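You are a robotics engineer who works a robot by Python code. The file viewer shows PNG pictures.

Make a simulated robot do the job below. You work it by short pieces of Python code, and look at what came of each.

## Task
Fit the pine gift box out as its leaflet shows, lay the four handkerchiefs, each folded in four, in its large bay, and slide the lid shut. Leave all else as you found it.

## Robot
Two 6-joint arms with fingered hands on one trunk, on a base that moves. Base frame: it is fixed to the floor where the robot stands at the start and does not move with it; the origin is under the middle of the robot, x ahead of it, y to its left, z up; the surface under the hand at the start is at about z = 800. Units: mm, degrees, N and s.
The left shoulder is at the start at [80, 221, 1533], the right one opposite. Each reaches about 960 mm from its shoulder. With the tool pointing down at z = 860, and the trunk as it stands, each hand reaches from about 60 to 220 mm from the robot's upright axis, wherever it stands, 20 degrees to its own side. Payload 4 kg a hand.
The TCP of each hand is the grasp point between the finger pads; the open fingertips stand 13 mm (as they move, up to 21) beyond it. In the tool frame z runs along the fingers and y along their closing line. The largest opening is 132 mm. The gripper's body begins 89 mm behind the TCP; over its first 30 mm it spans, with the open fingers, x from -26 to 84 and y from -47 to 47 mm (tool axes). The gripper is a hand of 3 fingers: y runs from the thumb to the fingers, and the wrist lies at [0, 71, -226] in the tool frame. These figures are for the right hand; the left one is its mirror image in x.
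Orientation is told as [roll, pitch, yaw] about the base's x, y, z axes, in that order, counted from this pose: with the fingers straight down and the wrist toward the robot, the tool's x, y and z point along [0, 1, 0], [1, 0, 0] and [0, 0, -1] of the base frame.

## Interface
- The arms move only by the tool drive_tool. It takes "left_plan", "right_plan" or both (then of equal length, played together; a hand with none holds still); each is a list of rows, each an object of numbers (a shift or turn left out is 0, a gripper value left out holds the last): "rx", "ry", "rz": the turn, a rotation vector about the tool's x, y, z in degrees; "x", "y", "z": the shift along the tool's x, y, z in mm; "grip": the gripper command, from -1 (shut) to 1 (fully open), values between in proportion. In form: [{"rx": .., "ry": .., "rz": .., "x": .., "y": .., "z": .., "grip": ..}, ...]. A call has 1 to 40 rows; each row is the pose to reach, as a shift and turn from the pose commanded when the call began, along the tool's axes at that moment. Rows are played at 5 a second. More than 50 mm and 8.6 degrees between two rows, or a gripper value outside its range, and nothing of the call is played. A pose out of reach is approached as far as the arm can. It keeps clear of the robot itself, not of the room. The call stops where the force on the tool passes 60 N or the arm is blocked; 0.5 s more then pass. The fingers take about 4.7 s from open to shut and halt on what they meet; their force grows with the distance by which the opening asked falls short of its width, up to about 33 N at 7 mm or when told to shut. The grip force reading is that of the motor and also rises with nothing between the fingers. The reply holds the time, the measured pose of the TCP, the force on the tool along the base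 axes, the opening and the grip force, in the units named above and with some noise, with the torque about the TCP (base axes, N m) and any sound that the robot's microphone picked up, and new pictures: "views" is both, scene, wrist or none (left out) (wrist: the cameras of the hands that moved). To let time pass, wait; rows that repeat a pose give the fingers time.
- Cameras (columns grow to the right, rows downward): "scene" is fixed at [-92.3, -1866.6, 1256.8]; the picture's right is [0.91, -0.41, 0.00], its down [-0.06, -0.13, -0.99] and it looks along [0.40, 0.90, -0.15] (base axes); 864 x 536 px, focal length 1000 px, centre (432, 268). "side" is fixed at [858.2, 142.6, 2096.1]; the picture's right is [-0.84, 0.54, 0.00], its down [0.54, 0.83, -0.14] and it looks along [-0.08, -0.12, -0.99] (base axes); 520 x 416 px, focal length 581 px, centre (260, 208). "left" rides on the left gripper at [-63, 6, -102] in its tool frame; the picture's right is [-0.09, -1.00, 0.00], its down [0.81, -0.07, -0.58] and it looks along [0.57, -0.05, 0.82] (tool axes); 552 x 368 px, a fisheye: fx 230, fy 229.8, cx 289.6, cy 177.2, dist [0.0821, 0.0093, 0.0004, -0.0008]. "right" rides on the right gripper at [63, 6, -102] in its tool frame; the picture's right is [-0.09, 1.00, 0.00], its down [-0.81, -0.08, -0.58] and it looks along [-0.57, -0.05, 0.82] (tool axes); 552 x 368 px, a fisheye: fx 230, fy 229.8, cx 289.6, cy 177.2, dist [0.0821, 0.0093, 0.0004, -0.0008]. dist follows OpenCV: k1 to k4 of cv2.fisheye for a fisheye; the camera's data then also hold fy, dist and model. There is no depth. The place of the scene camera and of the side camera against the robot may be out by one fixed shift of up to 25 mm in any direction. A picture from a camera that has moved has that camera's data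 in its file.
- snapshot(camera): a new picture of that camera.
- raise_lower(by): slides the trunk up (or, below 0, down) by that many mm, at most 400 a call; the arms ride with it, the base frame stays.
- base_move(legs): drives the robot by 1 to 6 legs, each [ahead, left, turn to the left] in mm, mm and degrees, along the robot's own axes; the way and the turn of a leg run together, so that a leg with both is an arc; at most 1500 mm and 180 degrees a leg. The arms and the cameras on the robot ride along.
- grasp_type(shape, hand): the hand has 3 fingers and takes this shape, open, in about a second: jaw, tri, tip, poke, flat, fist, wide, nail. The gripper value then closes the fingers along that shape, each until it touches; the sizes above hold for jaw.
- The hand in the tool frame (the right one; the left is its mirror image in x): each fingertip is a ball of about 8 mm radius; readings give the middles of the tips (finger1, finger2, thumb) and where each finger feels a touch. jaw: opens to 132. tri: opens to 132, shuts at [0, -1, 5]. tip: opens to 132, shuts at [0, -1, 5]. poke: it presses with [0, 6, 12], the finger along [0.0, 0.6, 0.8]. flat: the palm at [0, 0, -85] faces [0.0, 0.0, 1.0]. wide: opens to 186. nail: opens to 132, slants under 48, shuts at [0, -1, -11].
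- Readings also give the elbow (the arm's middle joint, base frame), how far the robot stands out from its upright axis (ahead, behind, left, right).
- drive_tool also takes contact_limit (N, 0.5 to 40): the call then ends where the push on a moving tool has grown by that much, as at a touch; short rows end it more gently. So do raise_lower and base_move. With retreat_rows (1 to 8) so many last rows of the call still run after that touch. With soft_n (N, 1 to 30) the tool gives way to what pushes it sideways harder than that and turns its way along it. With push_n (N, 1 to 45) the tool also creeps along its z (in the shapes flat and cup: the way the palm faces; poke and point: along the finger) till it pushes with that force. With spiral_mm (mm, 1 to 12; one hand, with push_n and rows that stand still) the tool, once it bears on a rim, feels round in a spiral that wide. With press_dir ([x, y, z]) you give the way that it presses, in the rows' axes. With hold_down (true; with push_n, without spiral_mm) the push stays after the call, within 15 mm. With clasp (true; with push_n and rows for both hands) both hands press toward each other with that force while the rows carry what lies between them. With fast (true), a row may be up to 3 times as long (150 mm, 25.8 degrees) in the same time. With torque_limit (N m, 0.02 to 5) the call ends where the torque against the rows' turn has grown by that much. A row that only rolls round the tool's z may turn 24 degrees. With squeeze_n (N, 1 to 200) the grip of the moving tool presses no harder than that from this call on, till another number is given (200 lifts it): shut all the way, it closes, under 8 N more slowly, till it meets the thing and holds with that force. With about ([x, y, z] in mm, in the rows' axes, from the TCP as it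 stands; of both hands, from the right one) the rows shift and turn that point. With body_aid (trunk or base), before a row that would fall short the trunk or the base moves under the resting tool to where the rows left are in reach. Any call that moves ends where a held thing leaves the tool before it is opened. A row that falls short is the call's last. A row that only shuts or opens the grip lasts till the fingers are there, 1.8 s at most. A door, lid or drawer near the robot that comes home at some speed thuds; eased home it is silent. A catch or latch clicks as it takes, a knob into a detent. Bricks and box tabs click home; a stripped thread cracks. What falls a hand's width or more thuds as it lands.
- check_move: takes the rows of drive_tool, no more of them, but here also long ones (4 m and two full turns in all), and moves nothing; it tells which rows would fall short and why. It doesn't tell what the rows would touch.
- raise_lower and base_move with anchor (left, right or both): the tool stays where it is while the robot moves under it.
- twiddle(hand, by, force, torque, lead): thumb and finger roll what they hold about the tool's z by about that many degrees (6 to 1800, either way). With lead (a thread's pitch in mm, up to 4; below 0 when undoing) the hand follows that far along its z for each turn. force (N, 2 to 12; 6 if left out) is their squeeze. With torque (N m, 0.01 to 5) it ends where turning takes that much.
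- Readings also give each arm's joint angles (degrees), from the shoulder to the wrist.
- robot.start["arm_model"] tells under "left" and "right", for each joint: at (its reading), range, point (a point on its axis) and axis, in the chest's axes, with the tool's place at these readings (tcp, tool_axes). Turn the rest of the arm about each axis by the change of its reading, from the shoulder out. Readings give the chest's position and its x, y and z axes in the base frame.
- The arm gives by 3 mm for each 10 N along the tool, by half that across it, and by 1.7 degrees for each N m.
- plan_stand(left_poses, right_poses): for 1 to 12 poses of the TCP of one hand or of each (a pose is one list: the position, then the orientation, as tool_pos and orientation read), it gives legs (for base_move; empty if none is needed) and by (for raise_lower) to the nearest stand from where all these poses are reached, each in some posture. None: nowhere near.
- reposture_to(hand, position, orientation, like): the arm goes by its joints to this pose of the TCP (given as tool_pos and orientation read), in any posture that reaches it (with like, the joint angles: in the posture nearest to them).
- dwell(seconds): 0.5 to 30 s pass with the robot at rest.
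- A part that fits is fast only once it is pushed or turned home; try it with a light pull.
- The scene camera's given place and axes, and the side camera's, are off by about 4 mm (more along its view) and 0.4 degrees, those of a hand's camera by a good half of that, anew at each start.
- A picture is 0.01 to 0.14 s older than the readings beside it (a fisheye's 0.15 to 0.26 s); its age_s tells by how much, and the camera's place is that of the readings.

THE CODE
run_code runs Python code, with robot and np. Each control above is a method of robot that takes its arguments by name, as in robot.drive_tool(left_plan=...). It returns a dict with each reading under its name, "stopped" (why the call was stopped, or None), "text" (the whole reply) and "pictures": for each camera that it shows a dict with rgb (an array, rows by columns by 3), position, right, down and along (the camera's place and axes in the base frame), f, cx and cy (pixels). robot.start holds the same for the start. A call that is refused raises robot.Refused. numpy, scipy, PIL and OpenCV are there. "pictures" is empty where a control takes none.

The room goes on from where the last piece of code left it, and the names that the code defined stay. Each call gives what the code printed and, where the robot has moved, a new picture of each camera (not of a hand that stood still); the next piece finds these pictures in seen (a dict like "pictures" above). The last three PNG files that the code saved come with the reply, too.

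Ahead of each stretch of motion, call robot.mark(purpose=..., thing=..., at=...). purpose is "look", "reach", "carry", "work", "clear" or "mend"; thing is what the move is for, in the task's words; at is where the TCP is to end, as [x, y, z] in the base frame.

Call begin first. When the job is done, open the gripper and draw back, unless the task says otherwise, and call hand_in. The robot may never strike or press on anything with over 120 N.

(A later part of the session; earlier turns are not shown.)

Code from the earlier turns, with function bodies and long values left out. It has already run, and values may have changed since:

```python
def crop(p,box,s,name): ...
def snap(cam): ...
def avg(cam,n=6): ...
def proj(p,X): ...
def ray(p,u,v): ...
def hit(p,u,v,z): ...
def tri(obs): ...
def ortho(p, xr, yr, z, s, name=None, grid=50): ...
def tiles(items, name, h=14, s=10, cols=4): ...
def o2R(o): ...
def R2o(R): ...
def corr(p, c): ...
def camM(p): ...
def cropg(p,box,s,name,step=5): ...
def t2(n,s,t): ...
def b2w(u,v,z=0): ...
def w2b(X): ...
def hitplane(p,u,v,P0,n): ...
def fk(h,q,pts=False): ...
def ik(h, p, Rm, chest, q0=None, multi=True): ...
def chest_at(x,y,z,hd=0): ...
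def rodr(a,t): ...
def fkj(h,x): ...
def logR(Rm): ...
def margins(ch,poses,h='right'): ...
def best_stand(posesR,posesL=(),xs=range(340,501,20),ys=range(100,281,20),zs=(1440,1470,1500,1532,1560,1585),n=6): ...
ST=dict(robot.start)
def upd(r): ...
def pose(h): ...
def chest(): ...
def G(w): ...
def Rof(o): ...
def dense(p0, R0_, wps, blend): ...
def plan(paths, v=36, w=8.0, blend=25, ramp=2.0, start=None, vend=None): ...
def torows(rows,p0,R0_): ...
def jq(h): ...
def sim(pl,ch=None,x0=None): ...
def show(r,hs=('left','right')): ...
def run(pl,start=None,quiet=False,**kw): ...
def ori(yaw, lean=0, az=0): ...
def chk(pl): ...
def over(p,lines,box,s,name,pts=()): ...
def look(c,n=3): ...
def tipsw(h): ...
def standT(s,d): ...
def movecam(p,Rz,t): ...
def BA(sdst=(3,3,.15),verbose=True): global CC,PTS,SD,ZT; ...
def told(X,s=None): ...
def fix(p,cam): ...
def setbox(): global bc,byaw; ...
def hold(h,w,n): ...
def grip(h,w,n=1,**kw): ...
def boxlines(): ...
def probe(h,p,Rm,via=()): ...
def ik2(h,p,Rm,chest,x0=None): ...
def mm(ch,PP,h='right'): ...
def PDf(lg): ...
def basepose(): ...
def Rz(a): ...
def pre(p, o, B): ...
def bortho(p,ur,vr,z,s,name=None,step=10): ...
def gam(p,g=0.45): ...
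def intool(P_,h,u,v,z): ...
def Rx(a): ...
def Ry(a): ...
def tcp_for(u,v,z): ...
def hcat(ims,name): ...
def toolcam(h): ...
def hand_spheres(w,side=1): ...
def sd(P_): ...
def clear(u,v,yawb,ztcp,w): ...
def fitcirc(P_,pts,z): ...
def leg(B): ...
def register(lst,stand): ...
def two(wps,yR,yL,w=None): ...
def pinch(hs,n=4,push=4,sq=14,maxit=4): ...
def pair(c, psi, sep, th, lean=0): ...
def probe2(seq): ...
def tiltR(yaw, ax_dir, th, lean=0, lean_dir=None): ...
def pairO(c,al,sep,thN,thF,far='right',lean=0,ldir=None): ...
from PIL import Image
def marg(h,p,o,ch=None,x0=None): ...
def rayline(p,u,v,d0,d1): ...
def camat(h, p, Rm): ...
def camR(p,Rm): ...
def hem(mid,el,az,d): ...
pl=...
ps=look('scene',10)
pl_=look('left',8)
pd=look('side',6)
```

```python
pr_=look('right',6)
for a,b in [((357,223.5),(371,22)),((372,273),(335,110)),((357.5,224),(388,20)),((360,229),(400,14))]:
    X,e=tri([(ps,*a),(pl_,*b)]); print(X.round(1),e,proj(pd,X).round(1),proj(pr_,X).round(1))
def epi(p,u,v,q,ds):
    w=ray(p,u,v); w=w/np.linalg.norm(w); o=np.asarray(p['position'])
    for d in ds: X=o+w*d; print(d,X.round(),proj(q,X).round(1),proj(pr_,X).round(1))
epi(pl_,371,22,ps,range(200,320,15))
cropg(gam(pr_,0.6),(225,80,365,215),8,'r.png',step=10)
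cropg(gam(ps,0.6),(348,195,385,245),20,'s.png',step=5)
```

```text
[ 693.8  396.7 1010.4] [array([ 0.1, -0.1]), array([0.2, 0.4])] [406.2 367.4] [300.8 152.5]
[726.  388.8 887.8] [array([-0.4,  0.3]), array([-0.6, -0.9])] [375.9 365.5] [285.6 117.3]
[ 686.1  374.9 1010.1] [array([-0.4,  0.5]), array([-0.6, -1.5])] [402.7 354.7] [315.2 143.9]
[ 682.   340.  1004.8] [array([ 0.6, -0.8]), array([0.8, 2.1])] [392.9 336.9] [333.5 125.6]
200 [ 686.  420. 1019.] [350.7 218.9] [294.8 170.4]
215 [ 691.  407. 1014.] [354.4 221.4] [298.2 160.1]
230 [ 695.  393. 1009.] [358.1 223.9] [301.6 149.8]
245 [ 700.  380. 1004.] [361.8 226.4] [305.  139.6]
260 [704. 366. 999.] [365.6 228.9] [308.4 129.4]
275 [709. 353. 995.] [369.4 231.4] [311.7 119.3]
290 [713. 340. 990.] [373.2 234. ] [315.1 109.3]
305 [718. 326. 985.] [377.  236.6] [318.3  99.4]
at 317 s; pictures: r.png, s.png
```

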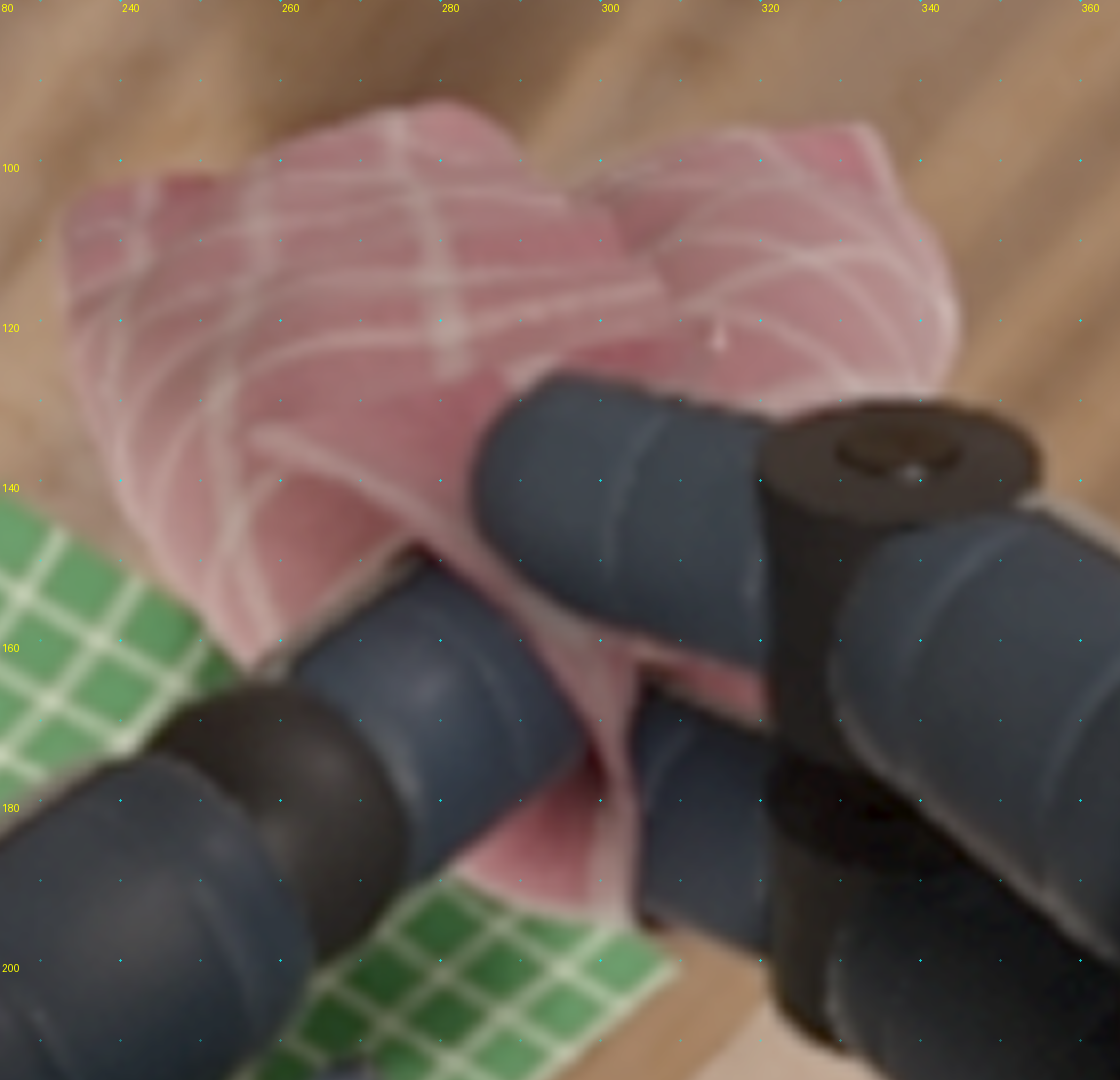

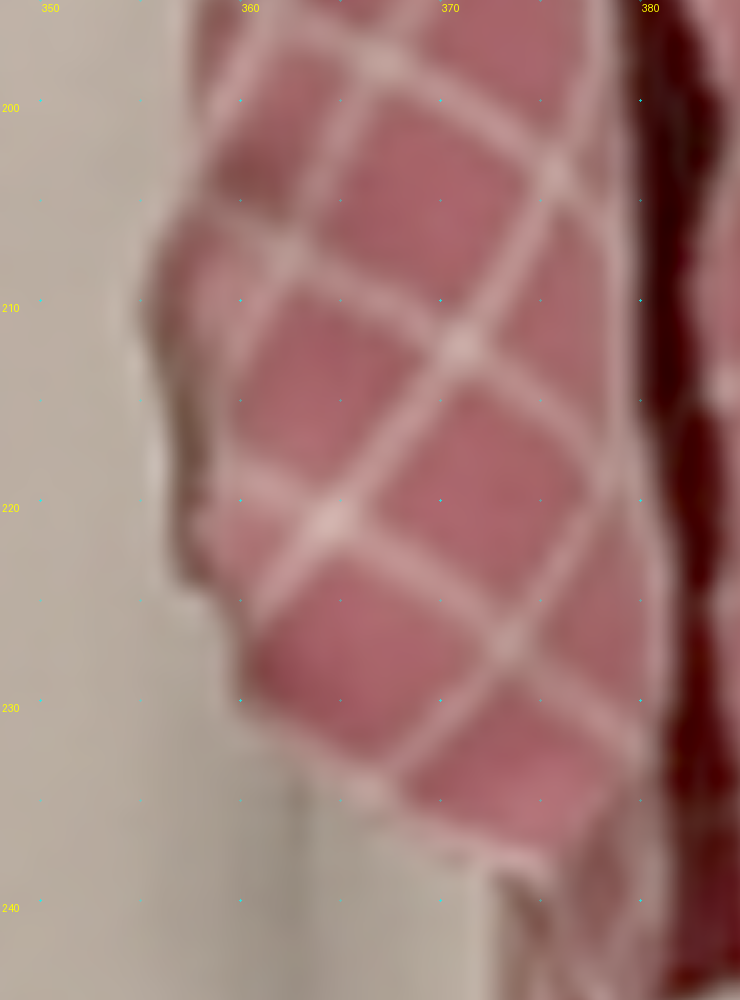

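```python
RgL=ori(18,62,-68); 
pl=plan({'right':[((762,400,1200),ori(-101,10,-25),None)],
         'left':[((680,468,1035),RgL,34)]},v=14,w=4.5)
if chk(pl):
    robot.mark(purpose='mend',thing='pink handkerchief',at=[703,390,1028])
    r=run(pl)
    robot.dwell(seconds=1.0)
    ps=look('scene',8); pl_=look('left',6); pd=look('side',4)
    cropg(gam(ps,0.6),(325,140,415,275),8,'s.png',step=5)
    cropg(gam(pl_,0.6),(200,0,400,200),5.5,'l.png',step=10)
```

```text
right 10 rows; margins [13, 13, 14, 14, 13, 12, 10, 9, 8, 8] end [ -13.    7.  126.   31. -105.  127.] max dj 3
left 10 rows; margins [10, 11, 13, 14, 13, 12, 11, 10, 10, 9] end [  -6.  -10.   95.   65. -104.    5.] max dj 2
every row is in reach
t 319.4 stopped: None
  right [762.2, 399.7, 1199.9] [9.7, -2.3, -101.2] F [-0.6, -1.3, -0.6] T [0.18, -0.12, 0.01] w 0.0 gf 14.1
  left [681.0, 467.4, 1034.7] [-61.7, -3.5, 20.5] F [1.3, -0.5, -5.0] T [-0.66, 0.02, -0.15] w 34.6 gf 0.1
   | left joints allow a turn about the tool's z of: [180.0, -160.0]
   | right joints allow a turn about the tool's z of: [50.0, -10.0]
at 321 s; pictures: scene, right, left, side, s.png, l.png
```

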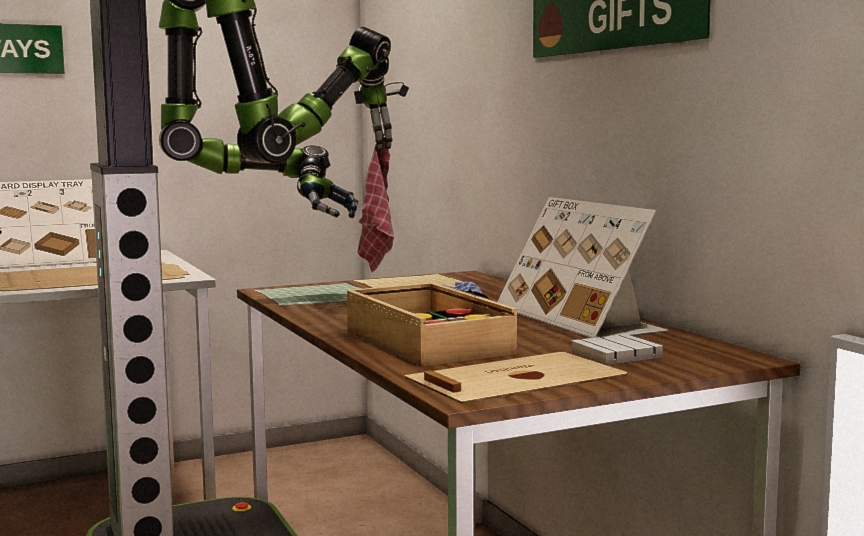

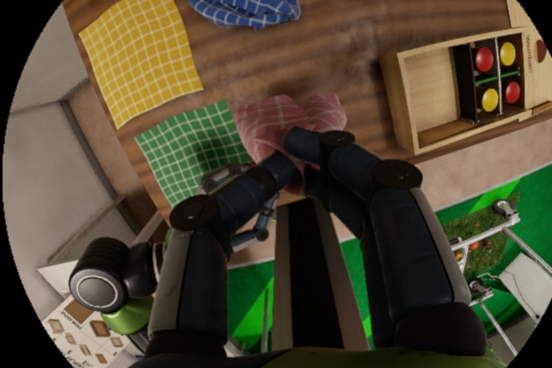

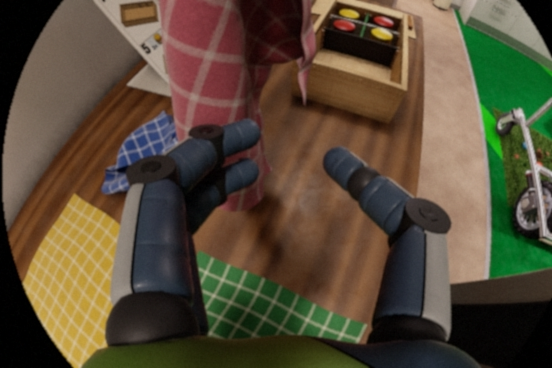

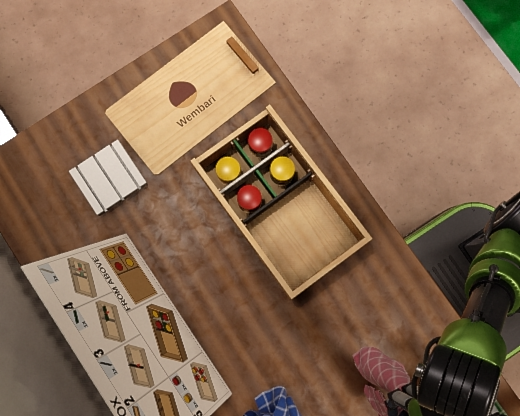

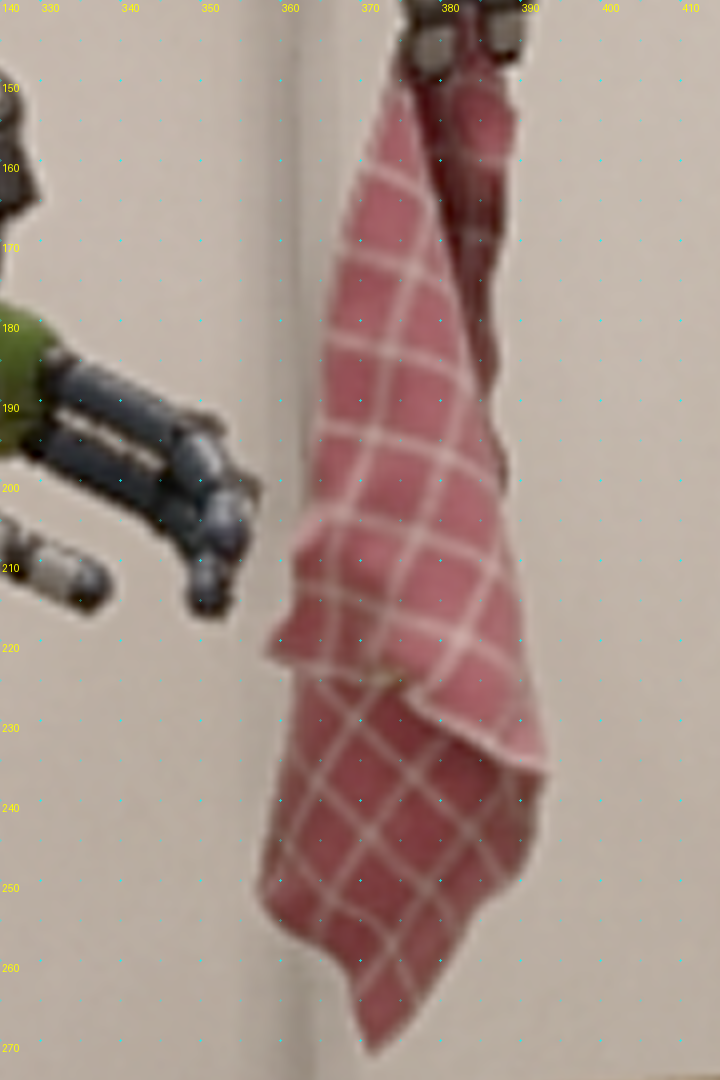

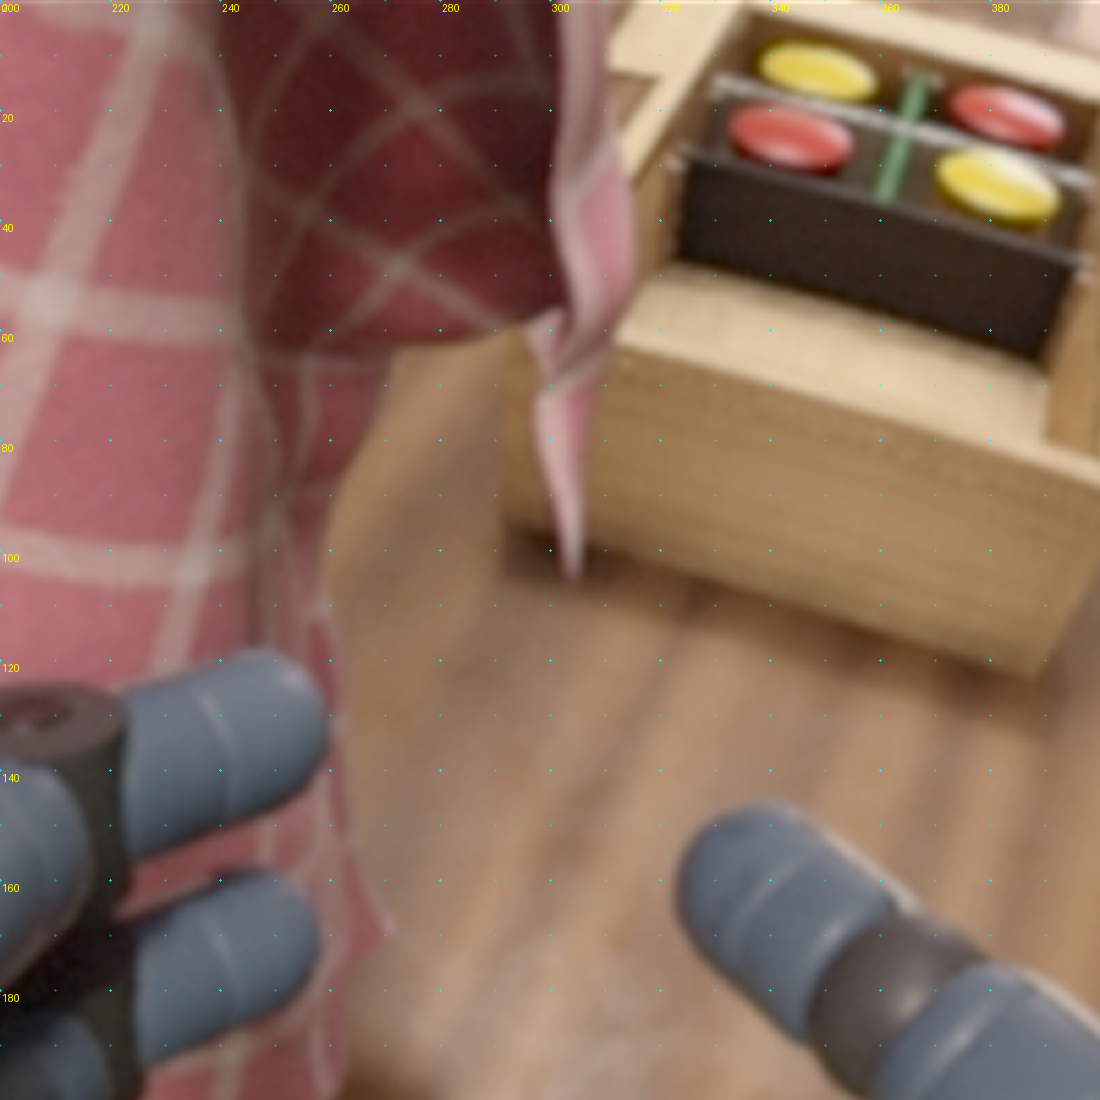

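```python
for a,b in [((358,222),(304,105)),((362,212.5),(300,70)),((361.5,207),(303,45)),((366,223.5),(298,72)),((357,251),(225,208))]:
    X,e=tri([(ps,*a),(pl_,*b)]); print(X.round(1),e)
p0,R0=pose('left')
for d in (130,150,170,190):
    for uv in [(243,60),(235,100)]:
        w=ray(pl_,*uv); w/=np.linalg.norm(w); X=np.asarray(pl_['position'])+w*d; print(d,X.round(),(R0.T@(X-p0)).round(),proj(ps,X).round())
```

```text
[ 696.9  403.3 1012.1] [array([-0.6,  0.3]), array([-1.5, -1.7])]
[ 704.8  394.1 1035.6] [array([-0.4,  0.3]), array([-1. , -1.3])]
[ 704.  389. 1051.] [array([ 0.4, -0.4]), array([1.1, 1.7])]
[ 710.6  373.5 1013.3] [array([ 1. , -0.8]), array([2.2, 2.9])]
[730.8 485.  933.9] [array([ 2.7, -1.2]), array([5.6, 5.4])]
130 [ 721.  436. 1065.] [-46.  29.  24.] [362. 199.]
130 [ 720.  451. 1049.] [-25.  32.  19.] [359. 205.]
150 [ 731.  423. 1054.] [-43.  32.  44.] [368. 204.]
150 [ 730.  440. 1036.] [-19.  36.  38.] [365. 211.]
170 [ 741.  409. 1043.] [-41.  36.  63.] [373. 209.]
170 [ 739.  429. 1022.] [-14.  40.  57.] [370. 216.]
190 [ 750.  396. 1032.] [-39.  39.  83.] [379. 213.]
190 [ 748.  418. 1009.] [-8. 44. 75.] [375. 222.]
at 321 s; pictures: none, as the robot has not moved
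```

```python
RgL=ori(28,62,-58)
pl=plan({'left':[((685,428,1034),RgL,28),((704.5,386,1029),RgL,28)]},v=[14,10],w=4,blend=[10])
if chk(pl):
    r=run(pl)
    pl_=look('left',2); ps=look('scene',3)
    cropg(gam(pl_,0.6),(200,40,400,240),5,'l.png',step=10)
    cropg(gam(ps,0.6),(325,140,415,275),8,'s.png',step=5)
```

```text
left 10 rows; margins [11, 15, 19, 18, 19, 20, 21, 22, 23, 23] end [-21.  -9.  93.  67. -80.  15.] max dj 6
every row is in reach
t 324.0 stopped: None
  left [703.6, 385.7, 1029.9] [-62.2, -3.6, 30.0] F [1.9, -1.0, -4.4] T [-0.49, -0.01, -0.2] w 28.2 gf 0.0
   | left joints allow a turn about the tool's z of: [210.0, -110.0]
at 325 s; pictures: scene, left, side, l.png, s.png
```

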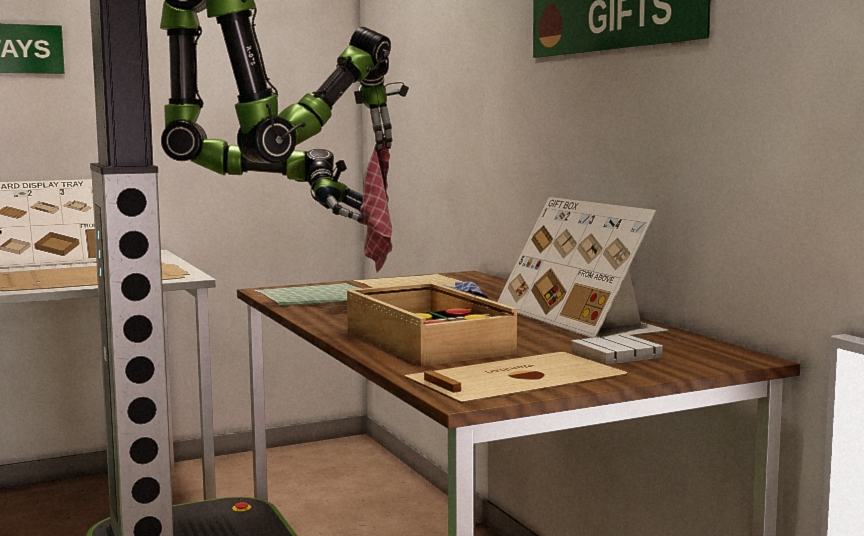

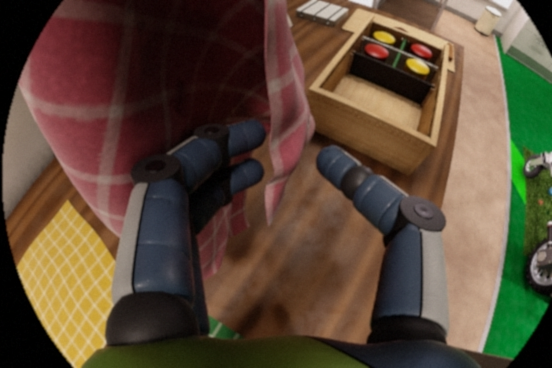

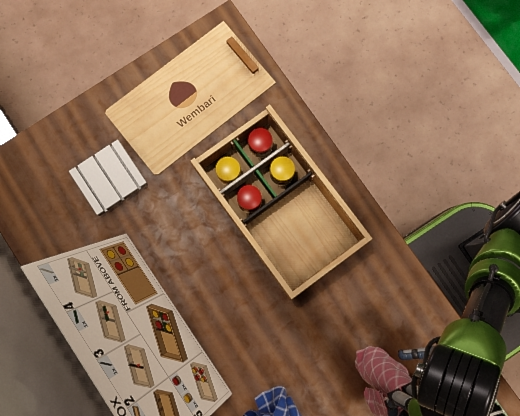

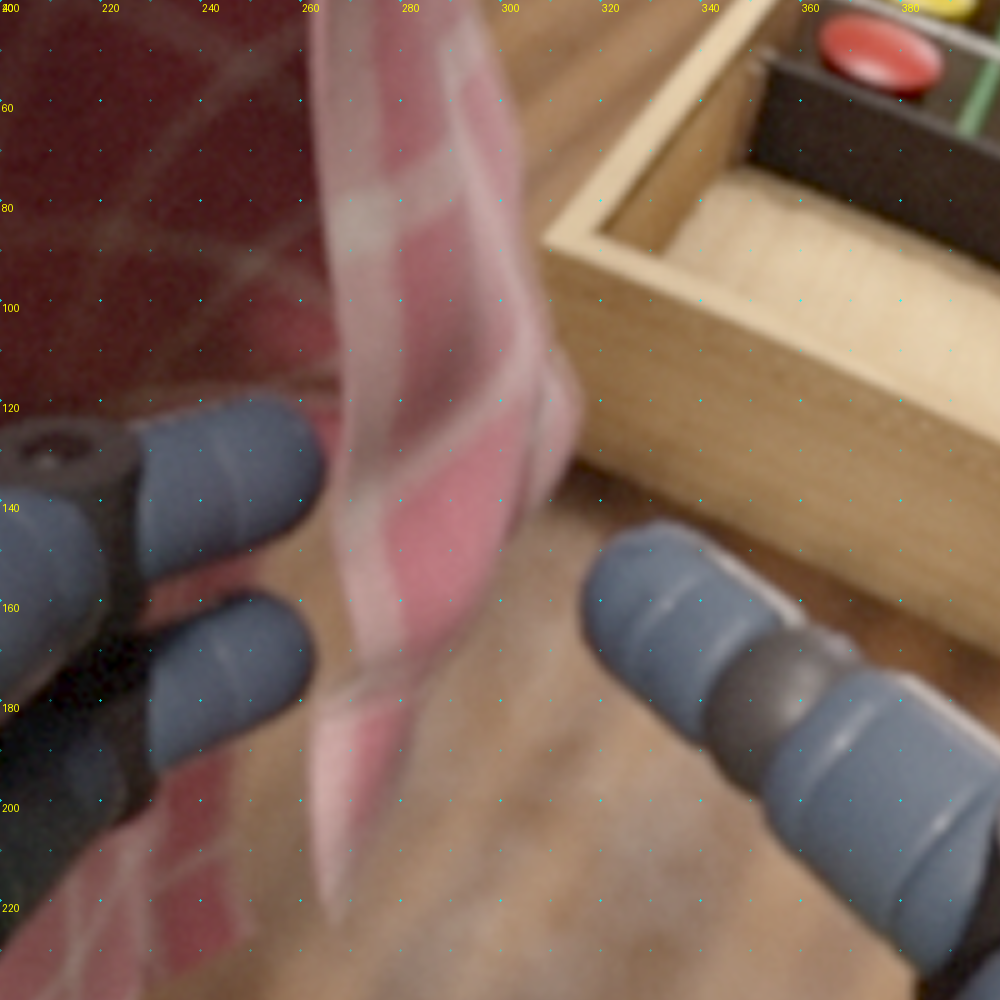

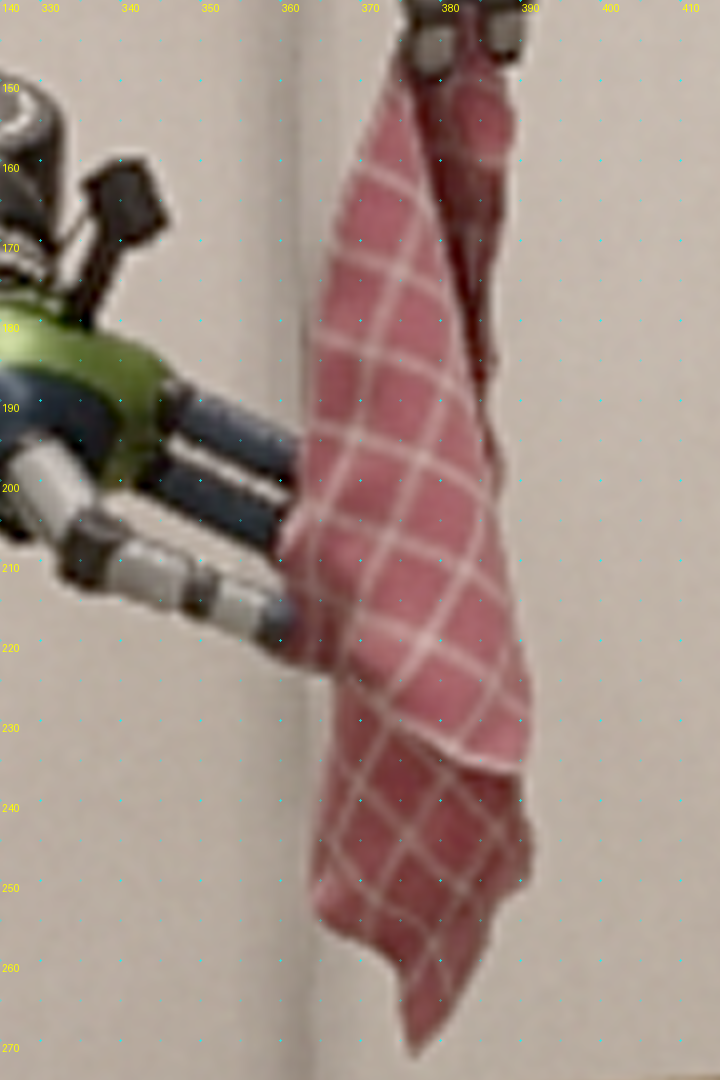

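```python
r=run(plan({'left':[((706.5,382,1028),RgL,26)]},v=8,ramp=0.5))
r=upd(robot.drive_tool(left_plan=[{'grip':-1}]*2,squeeze_n=14)); show(r,['left']); print(ST['left_fingertips'])
pL,RL=pose('left'); pR,RR=pose('right'); print(np.linalg.norm(pL-pR))
# el<0: right hand higher
W=[hem((745,385,1112),-52,-62,182),hem((765,370,1100),-22,-85,195),hem((790,362,1085),0,-90,205)]
OL=[ori(24,54,-45),ori(18,46,-28),ori(12,42,-12)]
OR=[ori(-116,8,-25),ori(-134,8,-20),ori(-150,10,-10)]
pl=plan({'left':[(w_[0],o,None) for w_,o in zip(W,OL)],'right':[(w_[1],o,None) for w_,o in zip(W,OR)]},v=18,w=5,blend=[20,20])
print([round(np.linalg.norm(a[0]-b[0])) for a,b in zip(pl['left'],pl['right'])]); print(W)
if ST['left_finger_force']>8 and chk(pl):
    robot.mark(purpose='mend',thing='pink handkerchief',at=W[-1][1].tolist())
    r=run(pl)
    ps=look('scene',6); pl_=look('left',3); pr_=look('right',3); pd=look('side',4)
    cropg(gam(ps,0.6),(330,160,470,320),7,'s.png',step=10)
    Image.fromarray(np.hstack([gam(pl_,0.7)['rgb'],gam(pr_,0.7)['rgb']]).astype('uint8')).resize((1656,552),Image.LANCZOS).save('w.png')
```

```text
t 325.5 stopped: None
  left [706.4, 382.0, 1027.9] [-61.7, -3.3, 29.9] F [1.6, -1.1, -4.4] T [-0.48, -0.03, -0.15] w 27.2 gf 0.0
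   | left joints allow a turn about the tool's z of: [210.0, -110.0]
t 327.8 stopped: None
  left [706.5, 382.2, 1027.9] [-61.7, -3.3, 30.0] F [1.6, -0.9, -4.2] T [-0.51, -0.05, -0.15] w 0.0 gf 14.2
   | left_mean force: [1.62, -0.93, -4.36]
   | right_mean force: [-0.69, -1.2, -0.71]
   | left joints allow a turn about the tool's z of: [210.0, -110.0]
[[-11.6, 2.5, 7.0], [11.9, 1.8, 5.3], [-0.4, -6.7, 4.2]]
181.33860592824678
[179, 174, 172, 175, 178, 179, 181, 187, 192, 195, 199, 203, 205]
[(array([ 718.7 ,  434.47, 1040.29]), array([ 771.3 ,  335.53, 1183.71])), (array([ 757.12,  460.06, 1063.48]), array([ 772.88,  279.94, 1136.52])), (array([ 790. ,  464.5, 1085. ]), array([ 790. ,  259.5, 1085. ]))]
left 13 rows; margins [24, 23, 21, 21, 20, 21, 23, 24, 22, 19, 15, 13, 12] end [ -30.    2.  108.   13. -101.   40.] max dj 5
right 13 rows; margins [8, 9, 10, 12, 14, 17, 20, 20, 22, 23, 24, 23, 23] end [  6.  -6. 117.  23. -69. 142.] max dj 5
every row is in reach
t 331.4 stopped: None
  left [789.8, 464.1, 1084.6] [-20.5, -37.8, 19.4] F [1.4, -2.0, -1.4] T [0.23, 0.08, 0.09] w 0.0 gf 14.6
  right [789.7, 259.0, 1085.5] [6.4, 7.7, -149.7] F [-0.8, 0.2, -0.9] T [-0.02, -0.17, -0.01] w 0.0 gf 13.8
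   | left joints allow a turn about the tool's z of: [220.0, -110.0]
   | right joints allow a turn about the tool's z of: [20.0, -70.0]
at 337 s; pictures: scene, right, left, side, s.png, w.png
```

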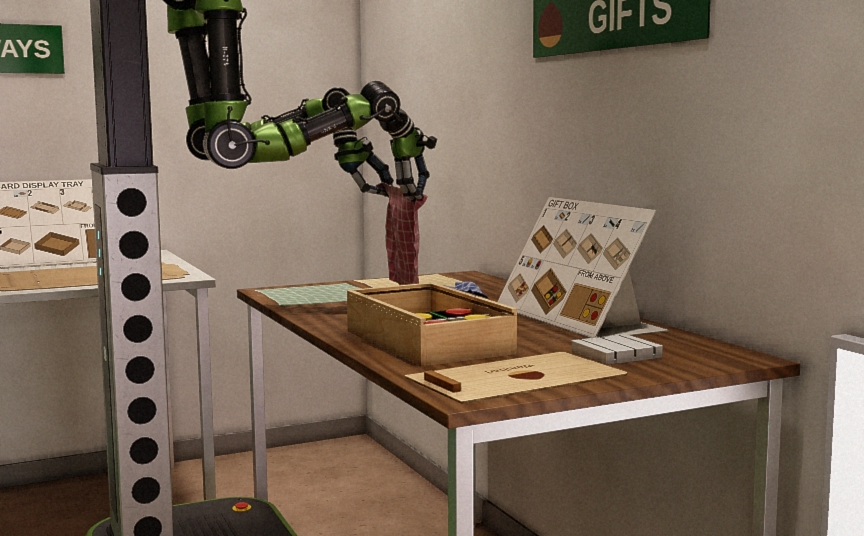

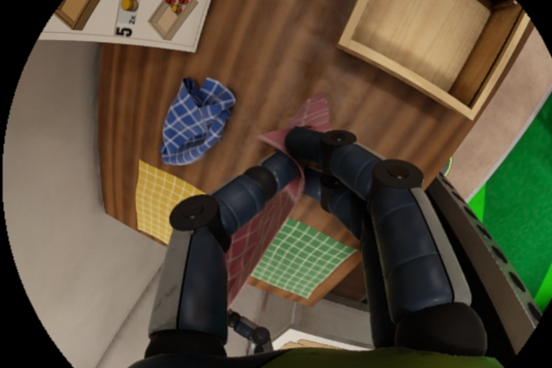

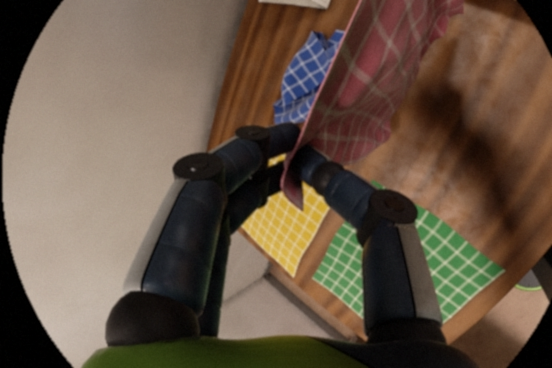

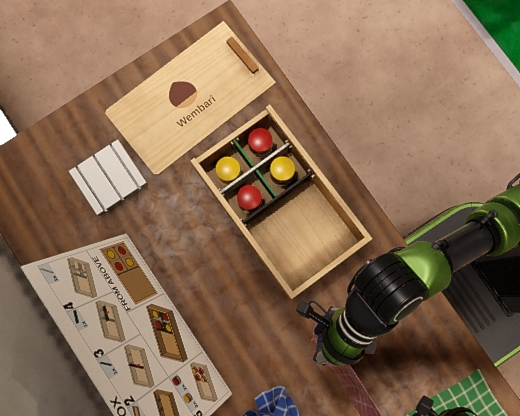

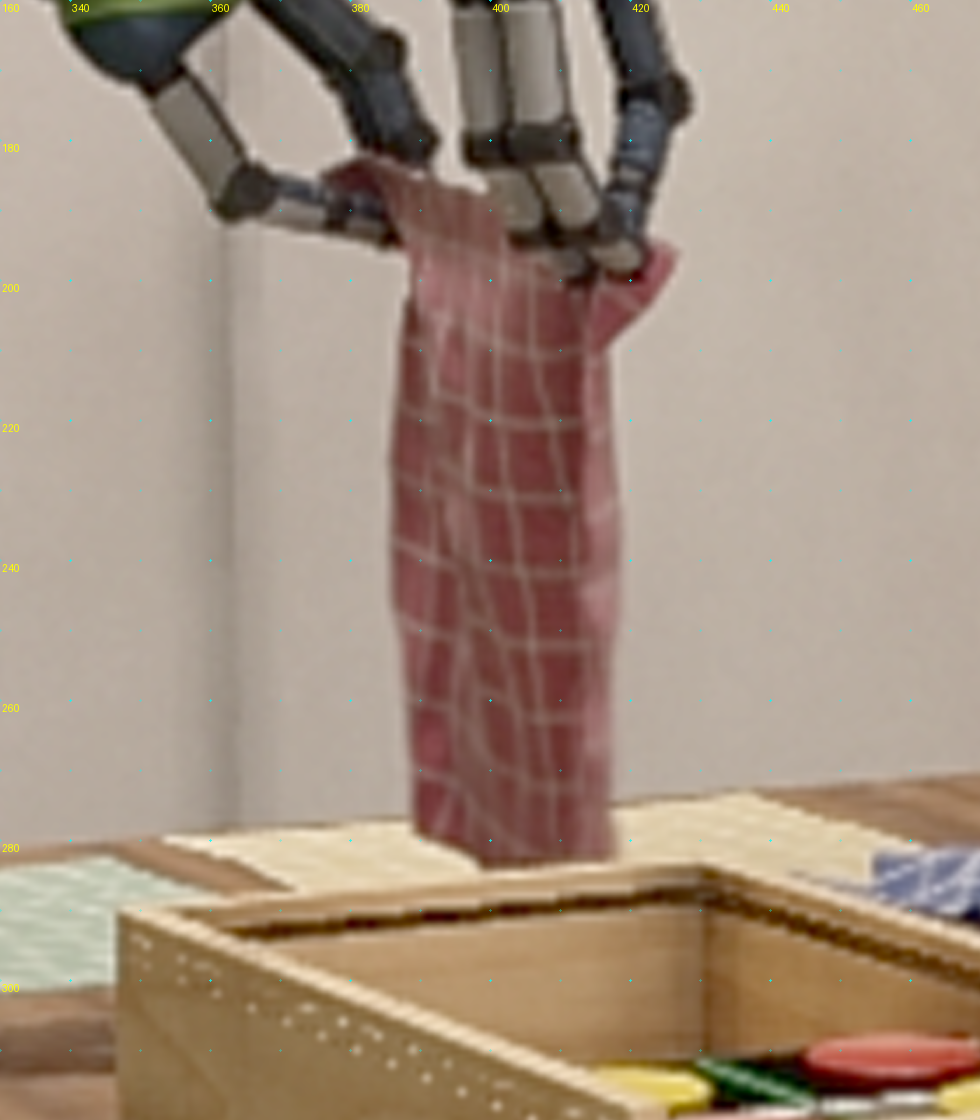

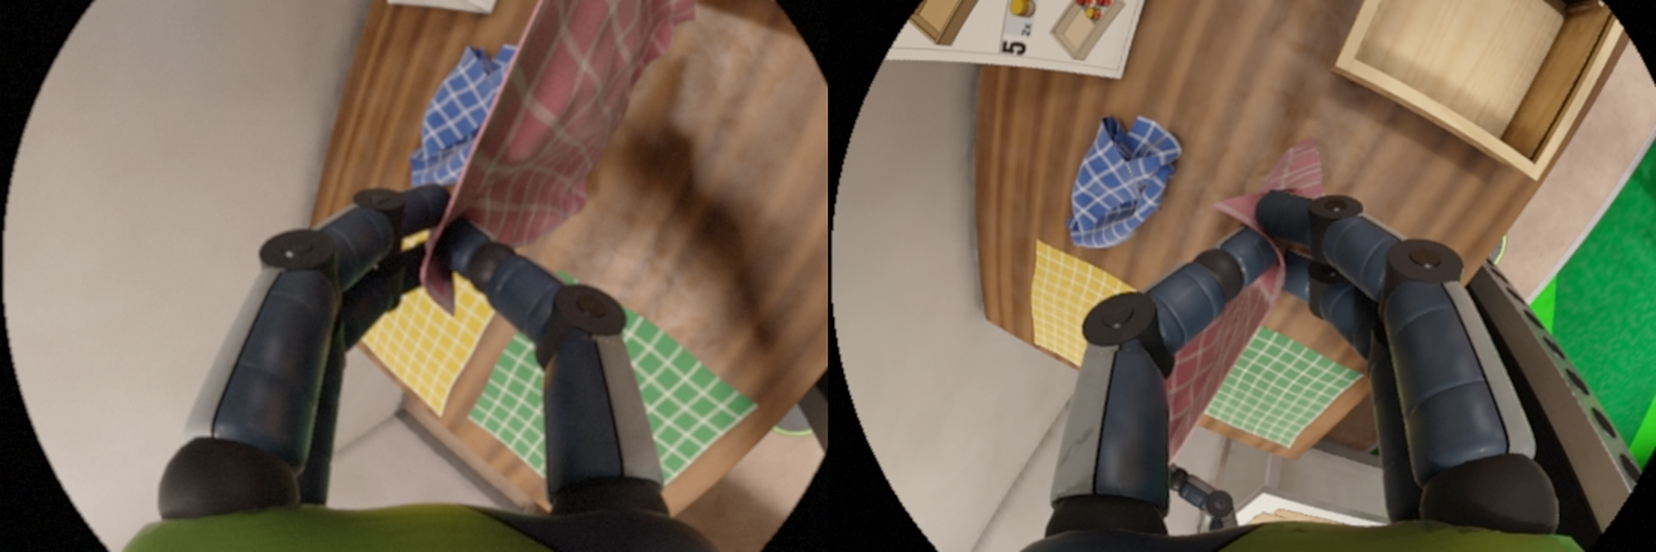

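```python
ps=look('scene',8); pl_=look('left',6); pr_=look('right',6)
a=cropg(gam(pl_,0.55),(270,0,480,215),4.2,None,step=10); b=cropg(gam(pr_,0.55),(220,80,350,215),6.69,None,step=10); hcat([a,b],'w.png')
for uv in [(389,278.5),(398,283.5)]: print(hitplane(ps,*uv,np.array([785,0,0]),np.array([1.,0,0])).round(), hitplane(ps,*uv,np.array([0,485,0]),np.array([0,1.,0])).round())
for x in (620,650,680,710):
    print(x,[marg('left',(x,464,1045),ori(yaw,ln,az)) for yaw,ln,az in ((12,42,-12),(20,35,-12),(30,25,-15),(30,35,-15))],[marg('right',(x,259,1045),ori(-150,ln,0)) for ln in (0,10,-10)],
      [marg('left',(x,464,825),ori(yaw,ln,0)) for yaw,ln in ((0,20),(12,20),(12,30))],[marg('right',(x,259,825),ori(yaw,ln,0)) for yaw,ln in ((-150,20),(-160,20),(-160,30),(-170,20))])
```

```text
[785. 424. 866.] [809. 485. 855.]
[785. 365. 862.] [833. 485. 841.]
620 [12, 15, 15, 12] [-2, -9, 6] [28, 30, 26] [-3, -3, -5, -1]
650 [16, 18, 13, 16] [4, -3, 11] [27, 32, 29] [2, 2, 0, 3]
680 [19, 16, 11, 20] [9, 2, 16] [28, 32, 33] [6, 7, 5, 8]
710 [20, 15, 10, 21] [14, 8, 21] [29, 32, 36] [11, 11, 10, 12]
at 346 s; pictures: w.png
```

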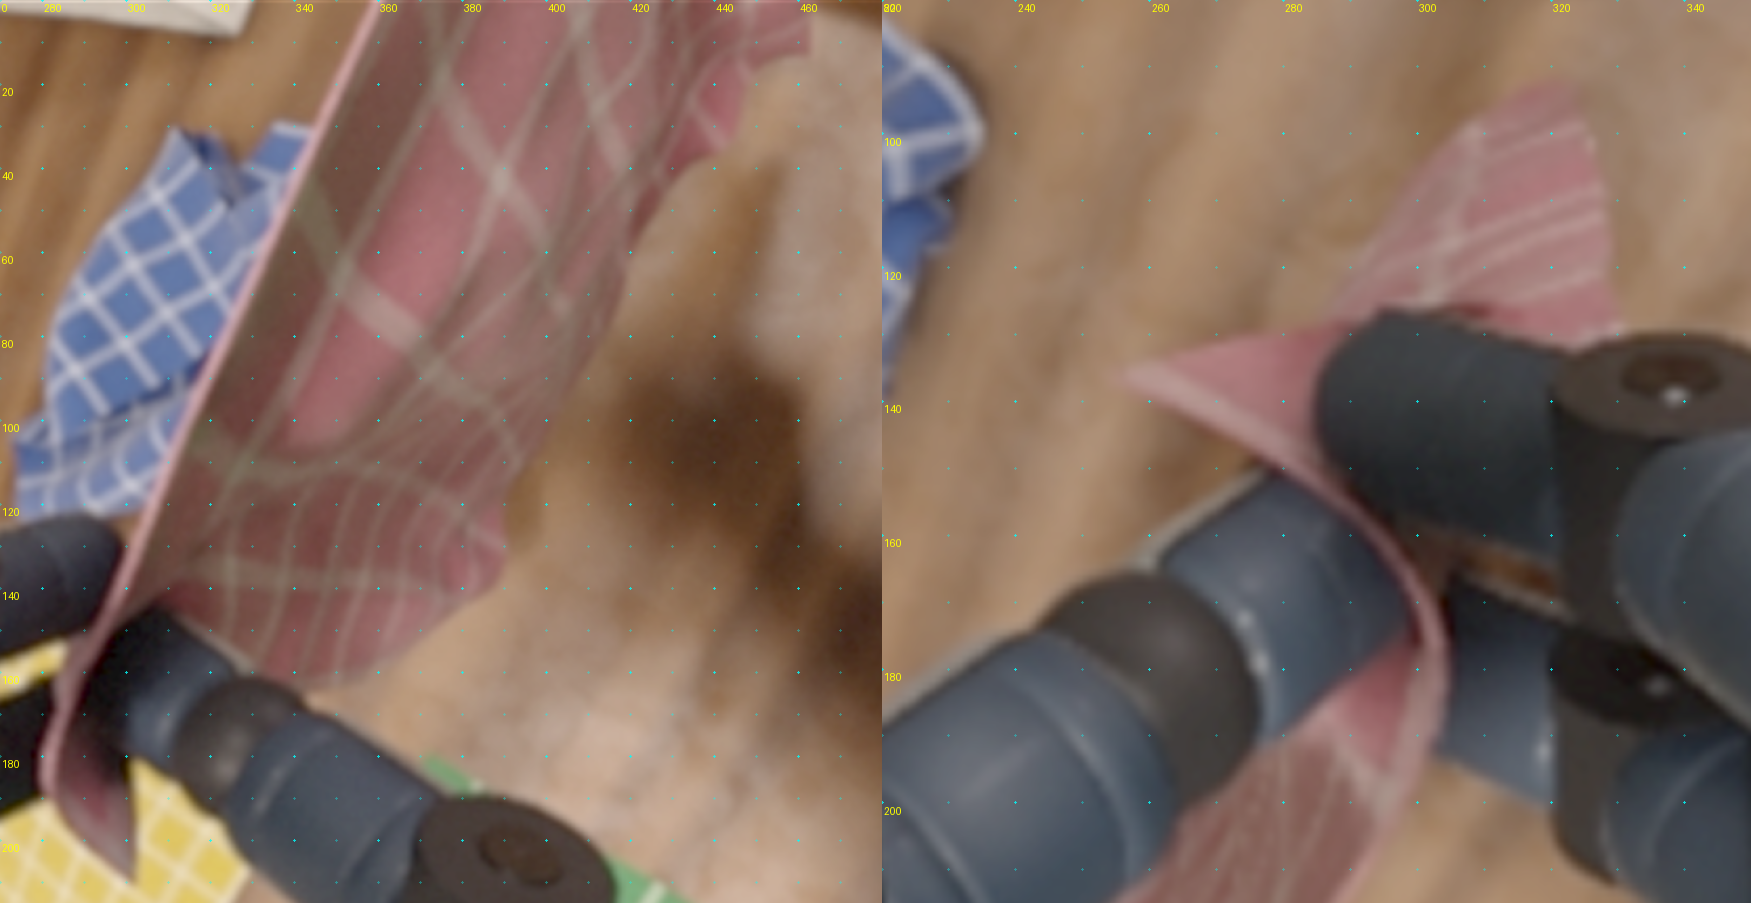

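```python
def lay2(wps,yL=464,yR=258):
    return {'left':[((x,yL,z),ori(yl,ll,-5),None) for x,z,yl,ll,yr,lr in wps],'right':[((x,yR,z),ori(yr,lr,0),None) for x,z,yl,ll,yr,lr in wps]}
pl=plan(lay2([(660,1060,12,38,-152,4),(636,1040,12,36,-153,-2),(650,1016,12,34,-154,-2),(710,965,10,30,-156,0),(785,918,8,26,-158,5)]),v=[22,9,10,14,14],w=5,blend=[12,10,12,15])
if chk(pl):
    robot.mark(purpose='mend',thing='pink handkerchief',at=[785,258,918])
    r=run(pl)
    pl_=look('left',4); pr_=look('right',4); pd=look('side',4)
    a=ortho(gam(pl_,0.6),(580,860),(200,530),802,2.8,None,grid=20); b=ortho(gam(pr_,0.6),(580,860),(200,530),802,2.8,None,grid=20); hcat([a,b],'w.png')
    ortho(gam(pd,0.7),(580,860),(200,530),802,3,'d.png',grid=20)
```

```text
left 26 rows; margins [12, 12, 12, 12, 12, 12, 12, 12, 13, 13, 14, 15, 15, 15, 15, 16, 16, 16, 17, 17, 18, 18, 19, 20, 20, 21] end [-30.  11.  73.  13. -92.  36.] max dj 4
right 26 rows; margins [22, 19, 16, 13, 10, 7, 3, 3, 3, 3, 3, 4, 5, 6, 8, 9, 11, 13, 14, 16, 17, 19, 20, 22, 23, 23] end [  6.  -5.  90.  25. -46. 140.] max dj 3
every row is in reach
t 355.2 stopped: None
  left [784.7, 464.4, 918.6] [-6.0, -25.1, 9.1] F [0.7, -0.8, -0.4] T [0.1, 0.09, 0.0] w 0.0 gf 14.7
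  right [784.7, 257.7, 918.1] [1.8, 4.5, -157.8] F [-0.6, -0.3, -0.2] T [0.07, -0.11, 0.01] w 0.0 gf 13.6
   | left joints allow a turn about the tool's z of: [210.0, -120.0]
   | right joints allow a turn about the tool's z of: [10.0, -130.0]
at 359 s; pictures: scene, right, left, side, w.png, d.png
```

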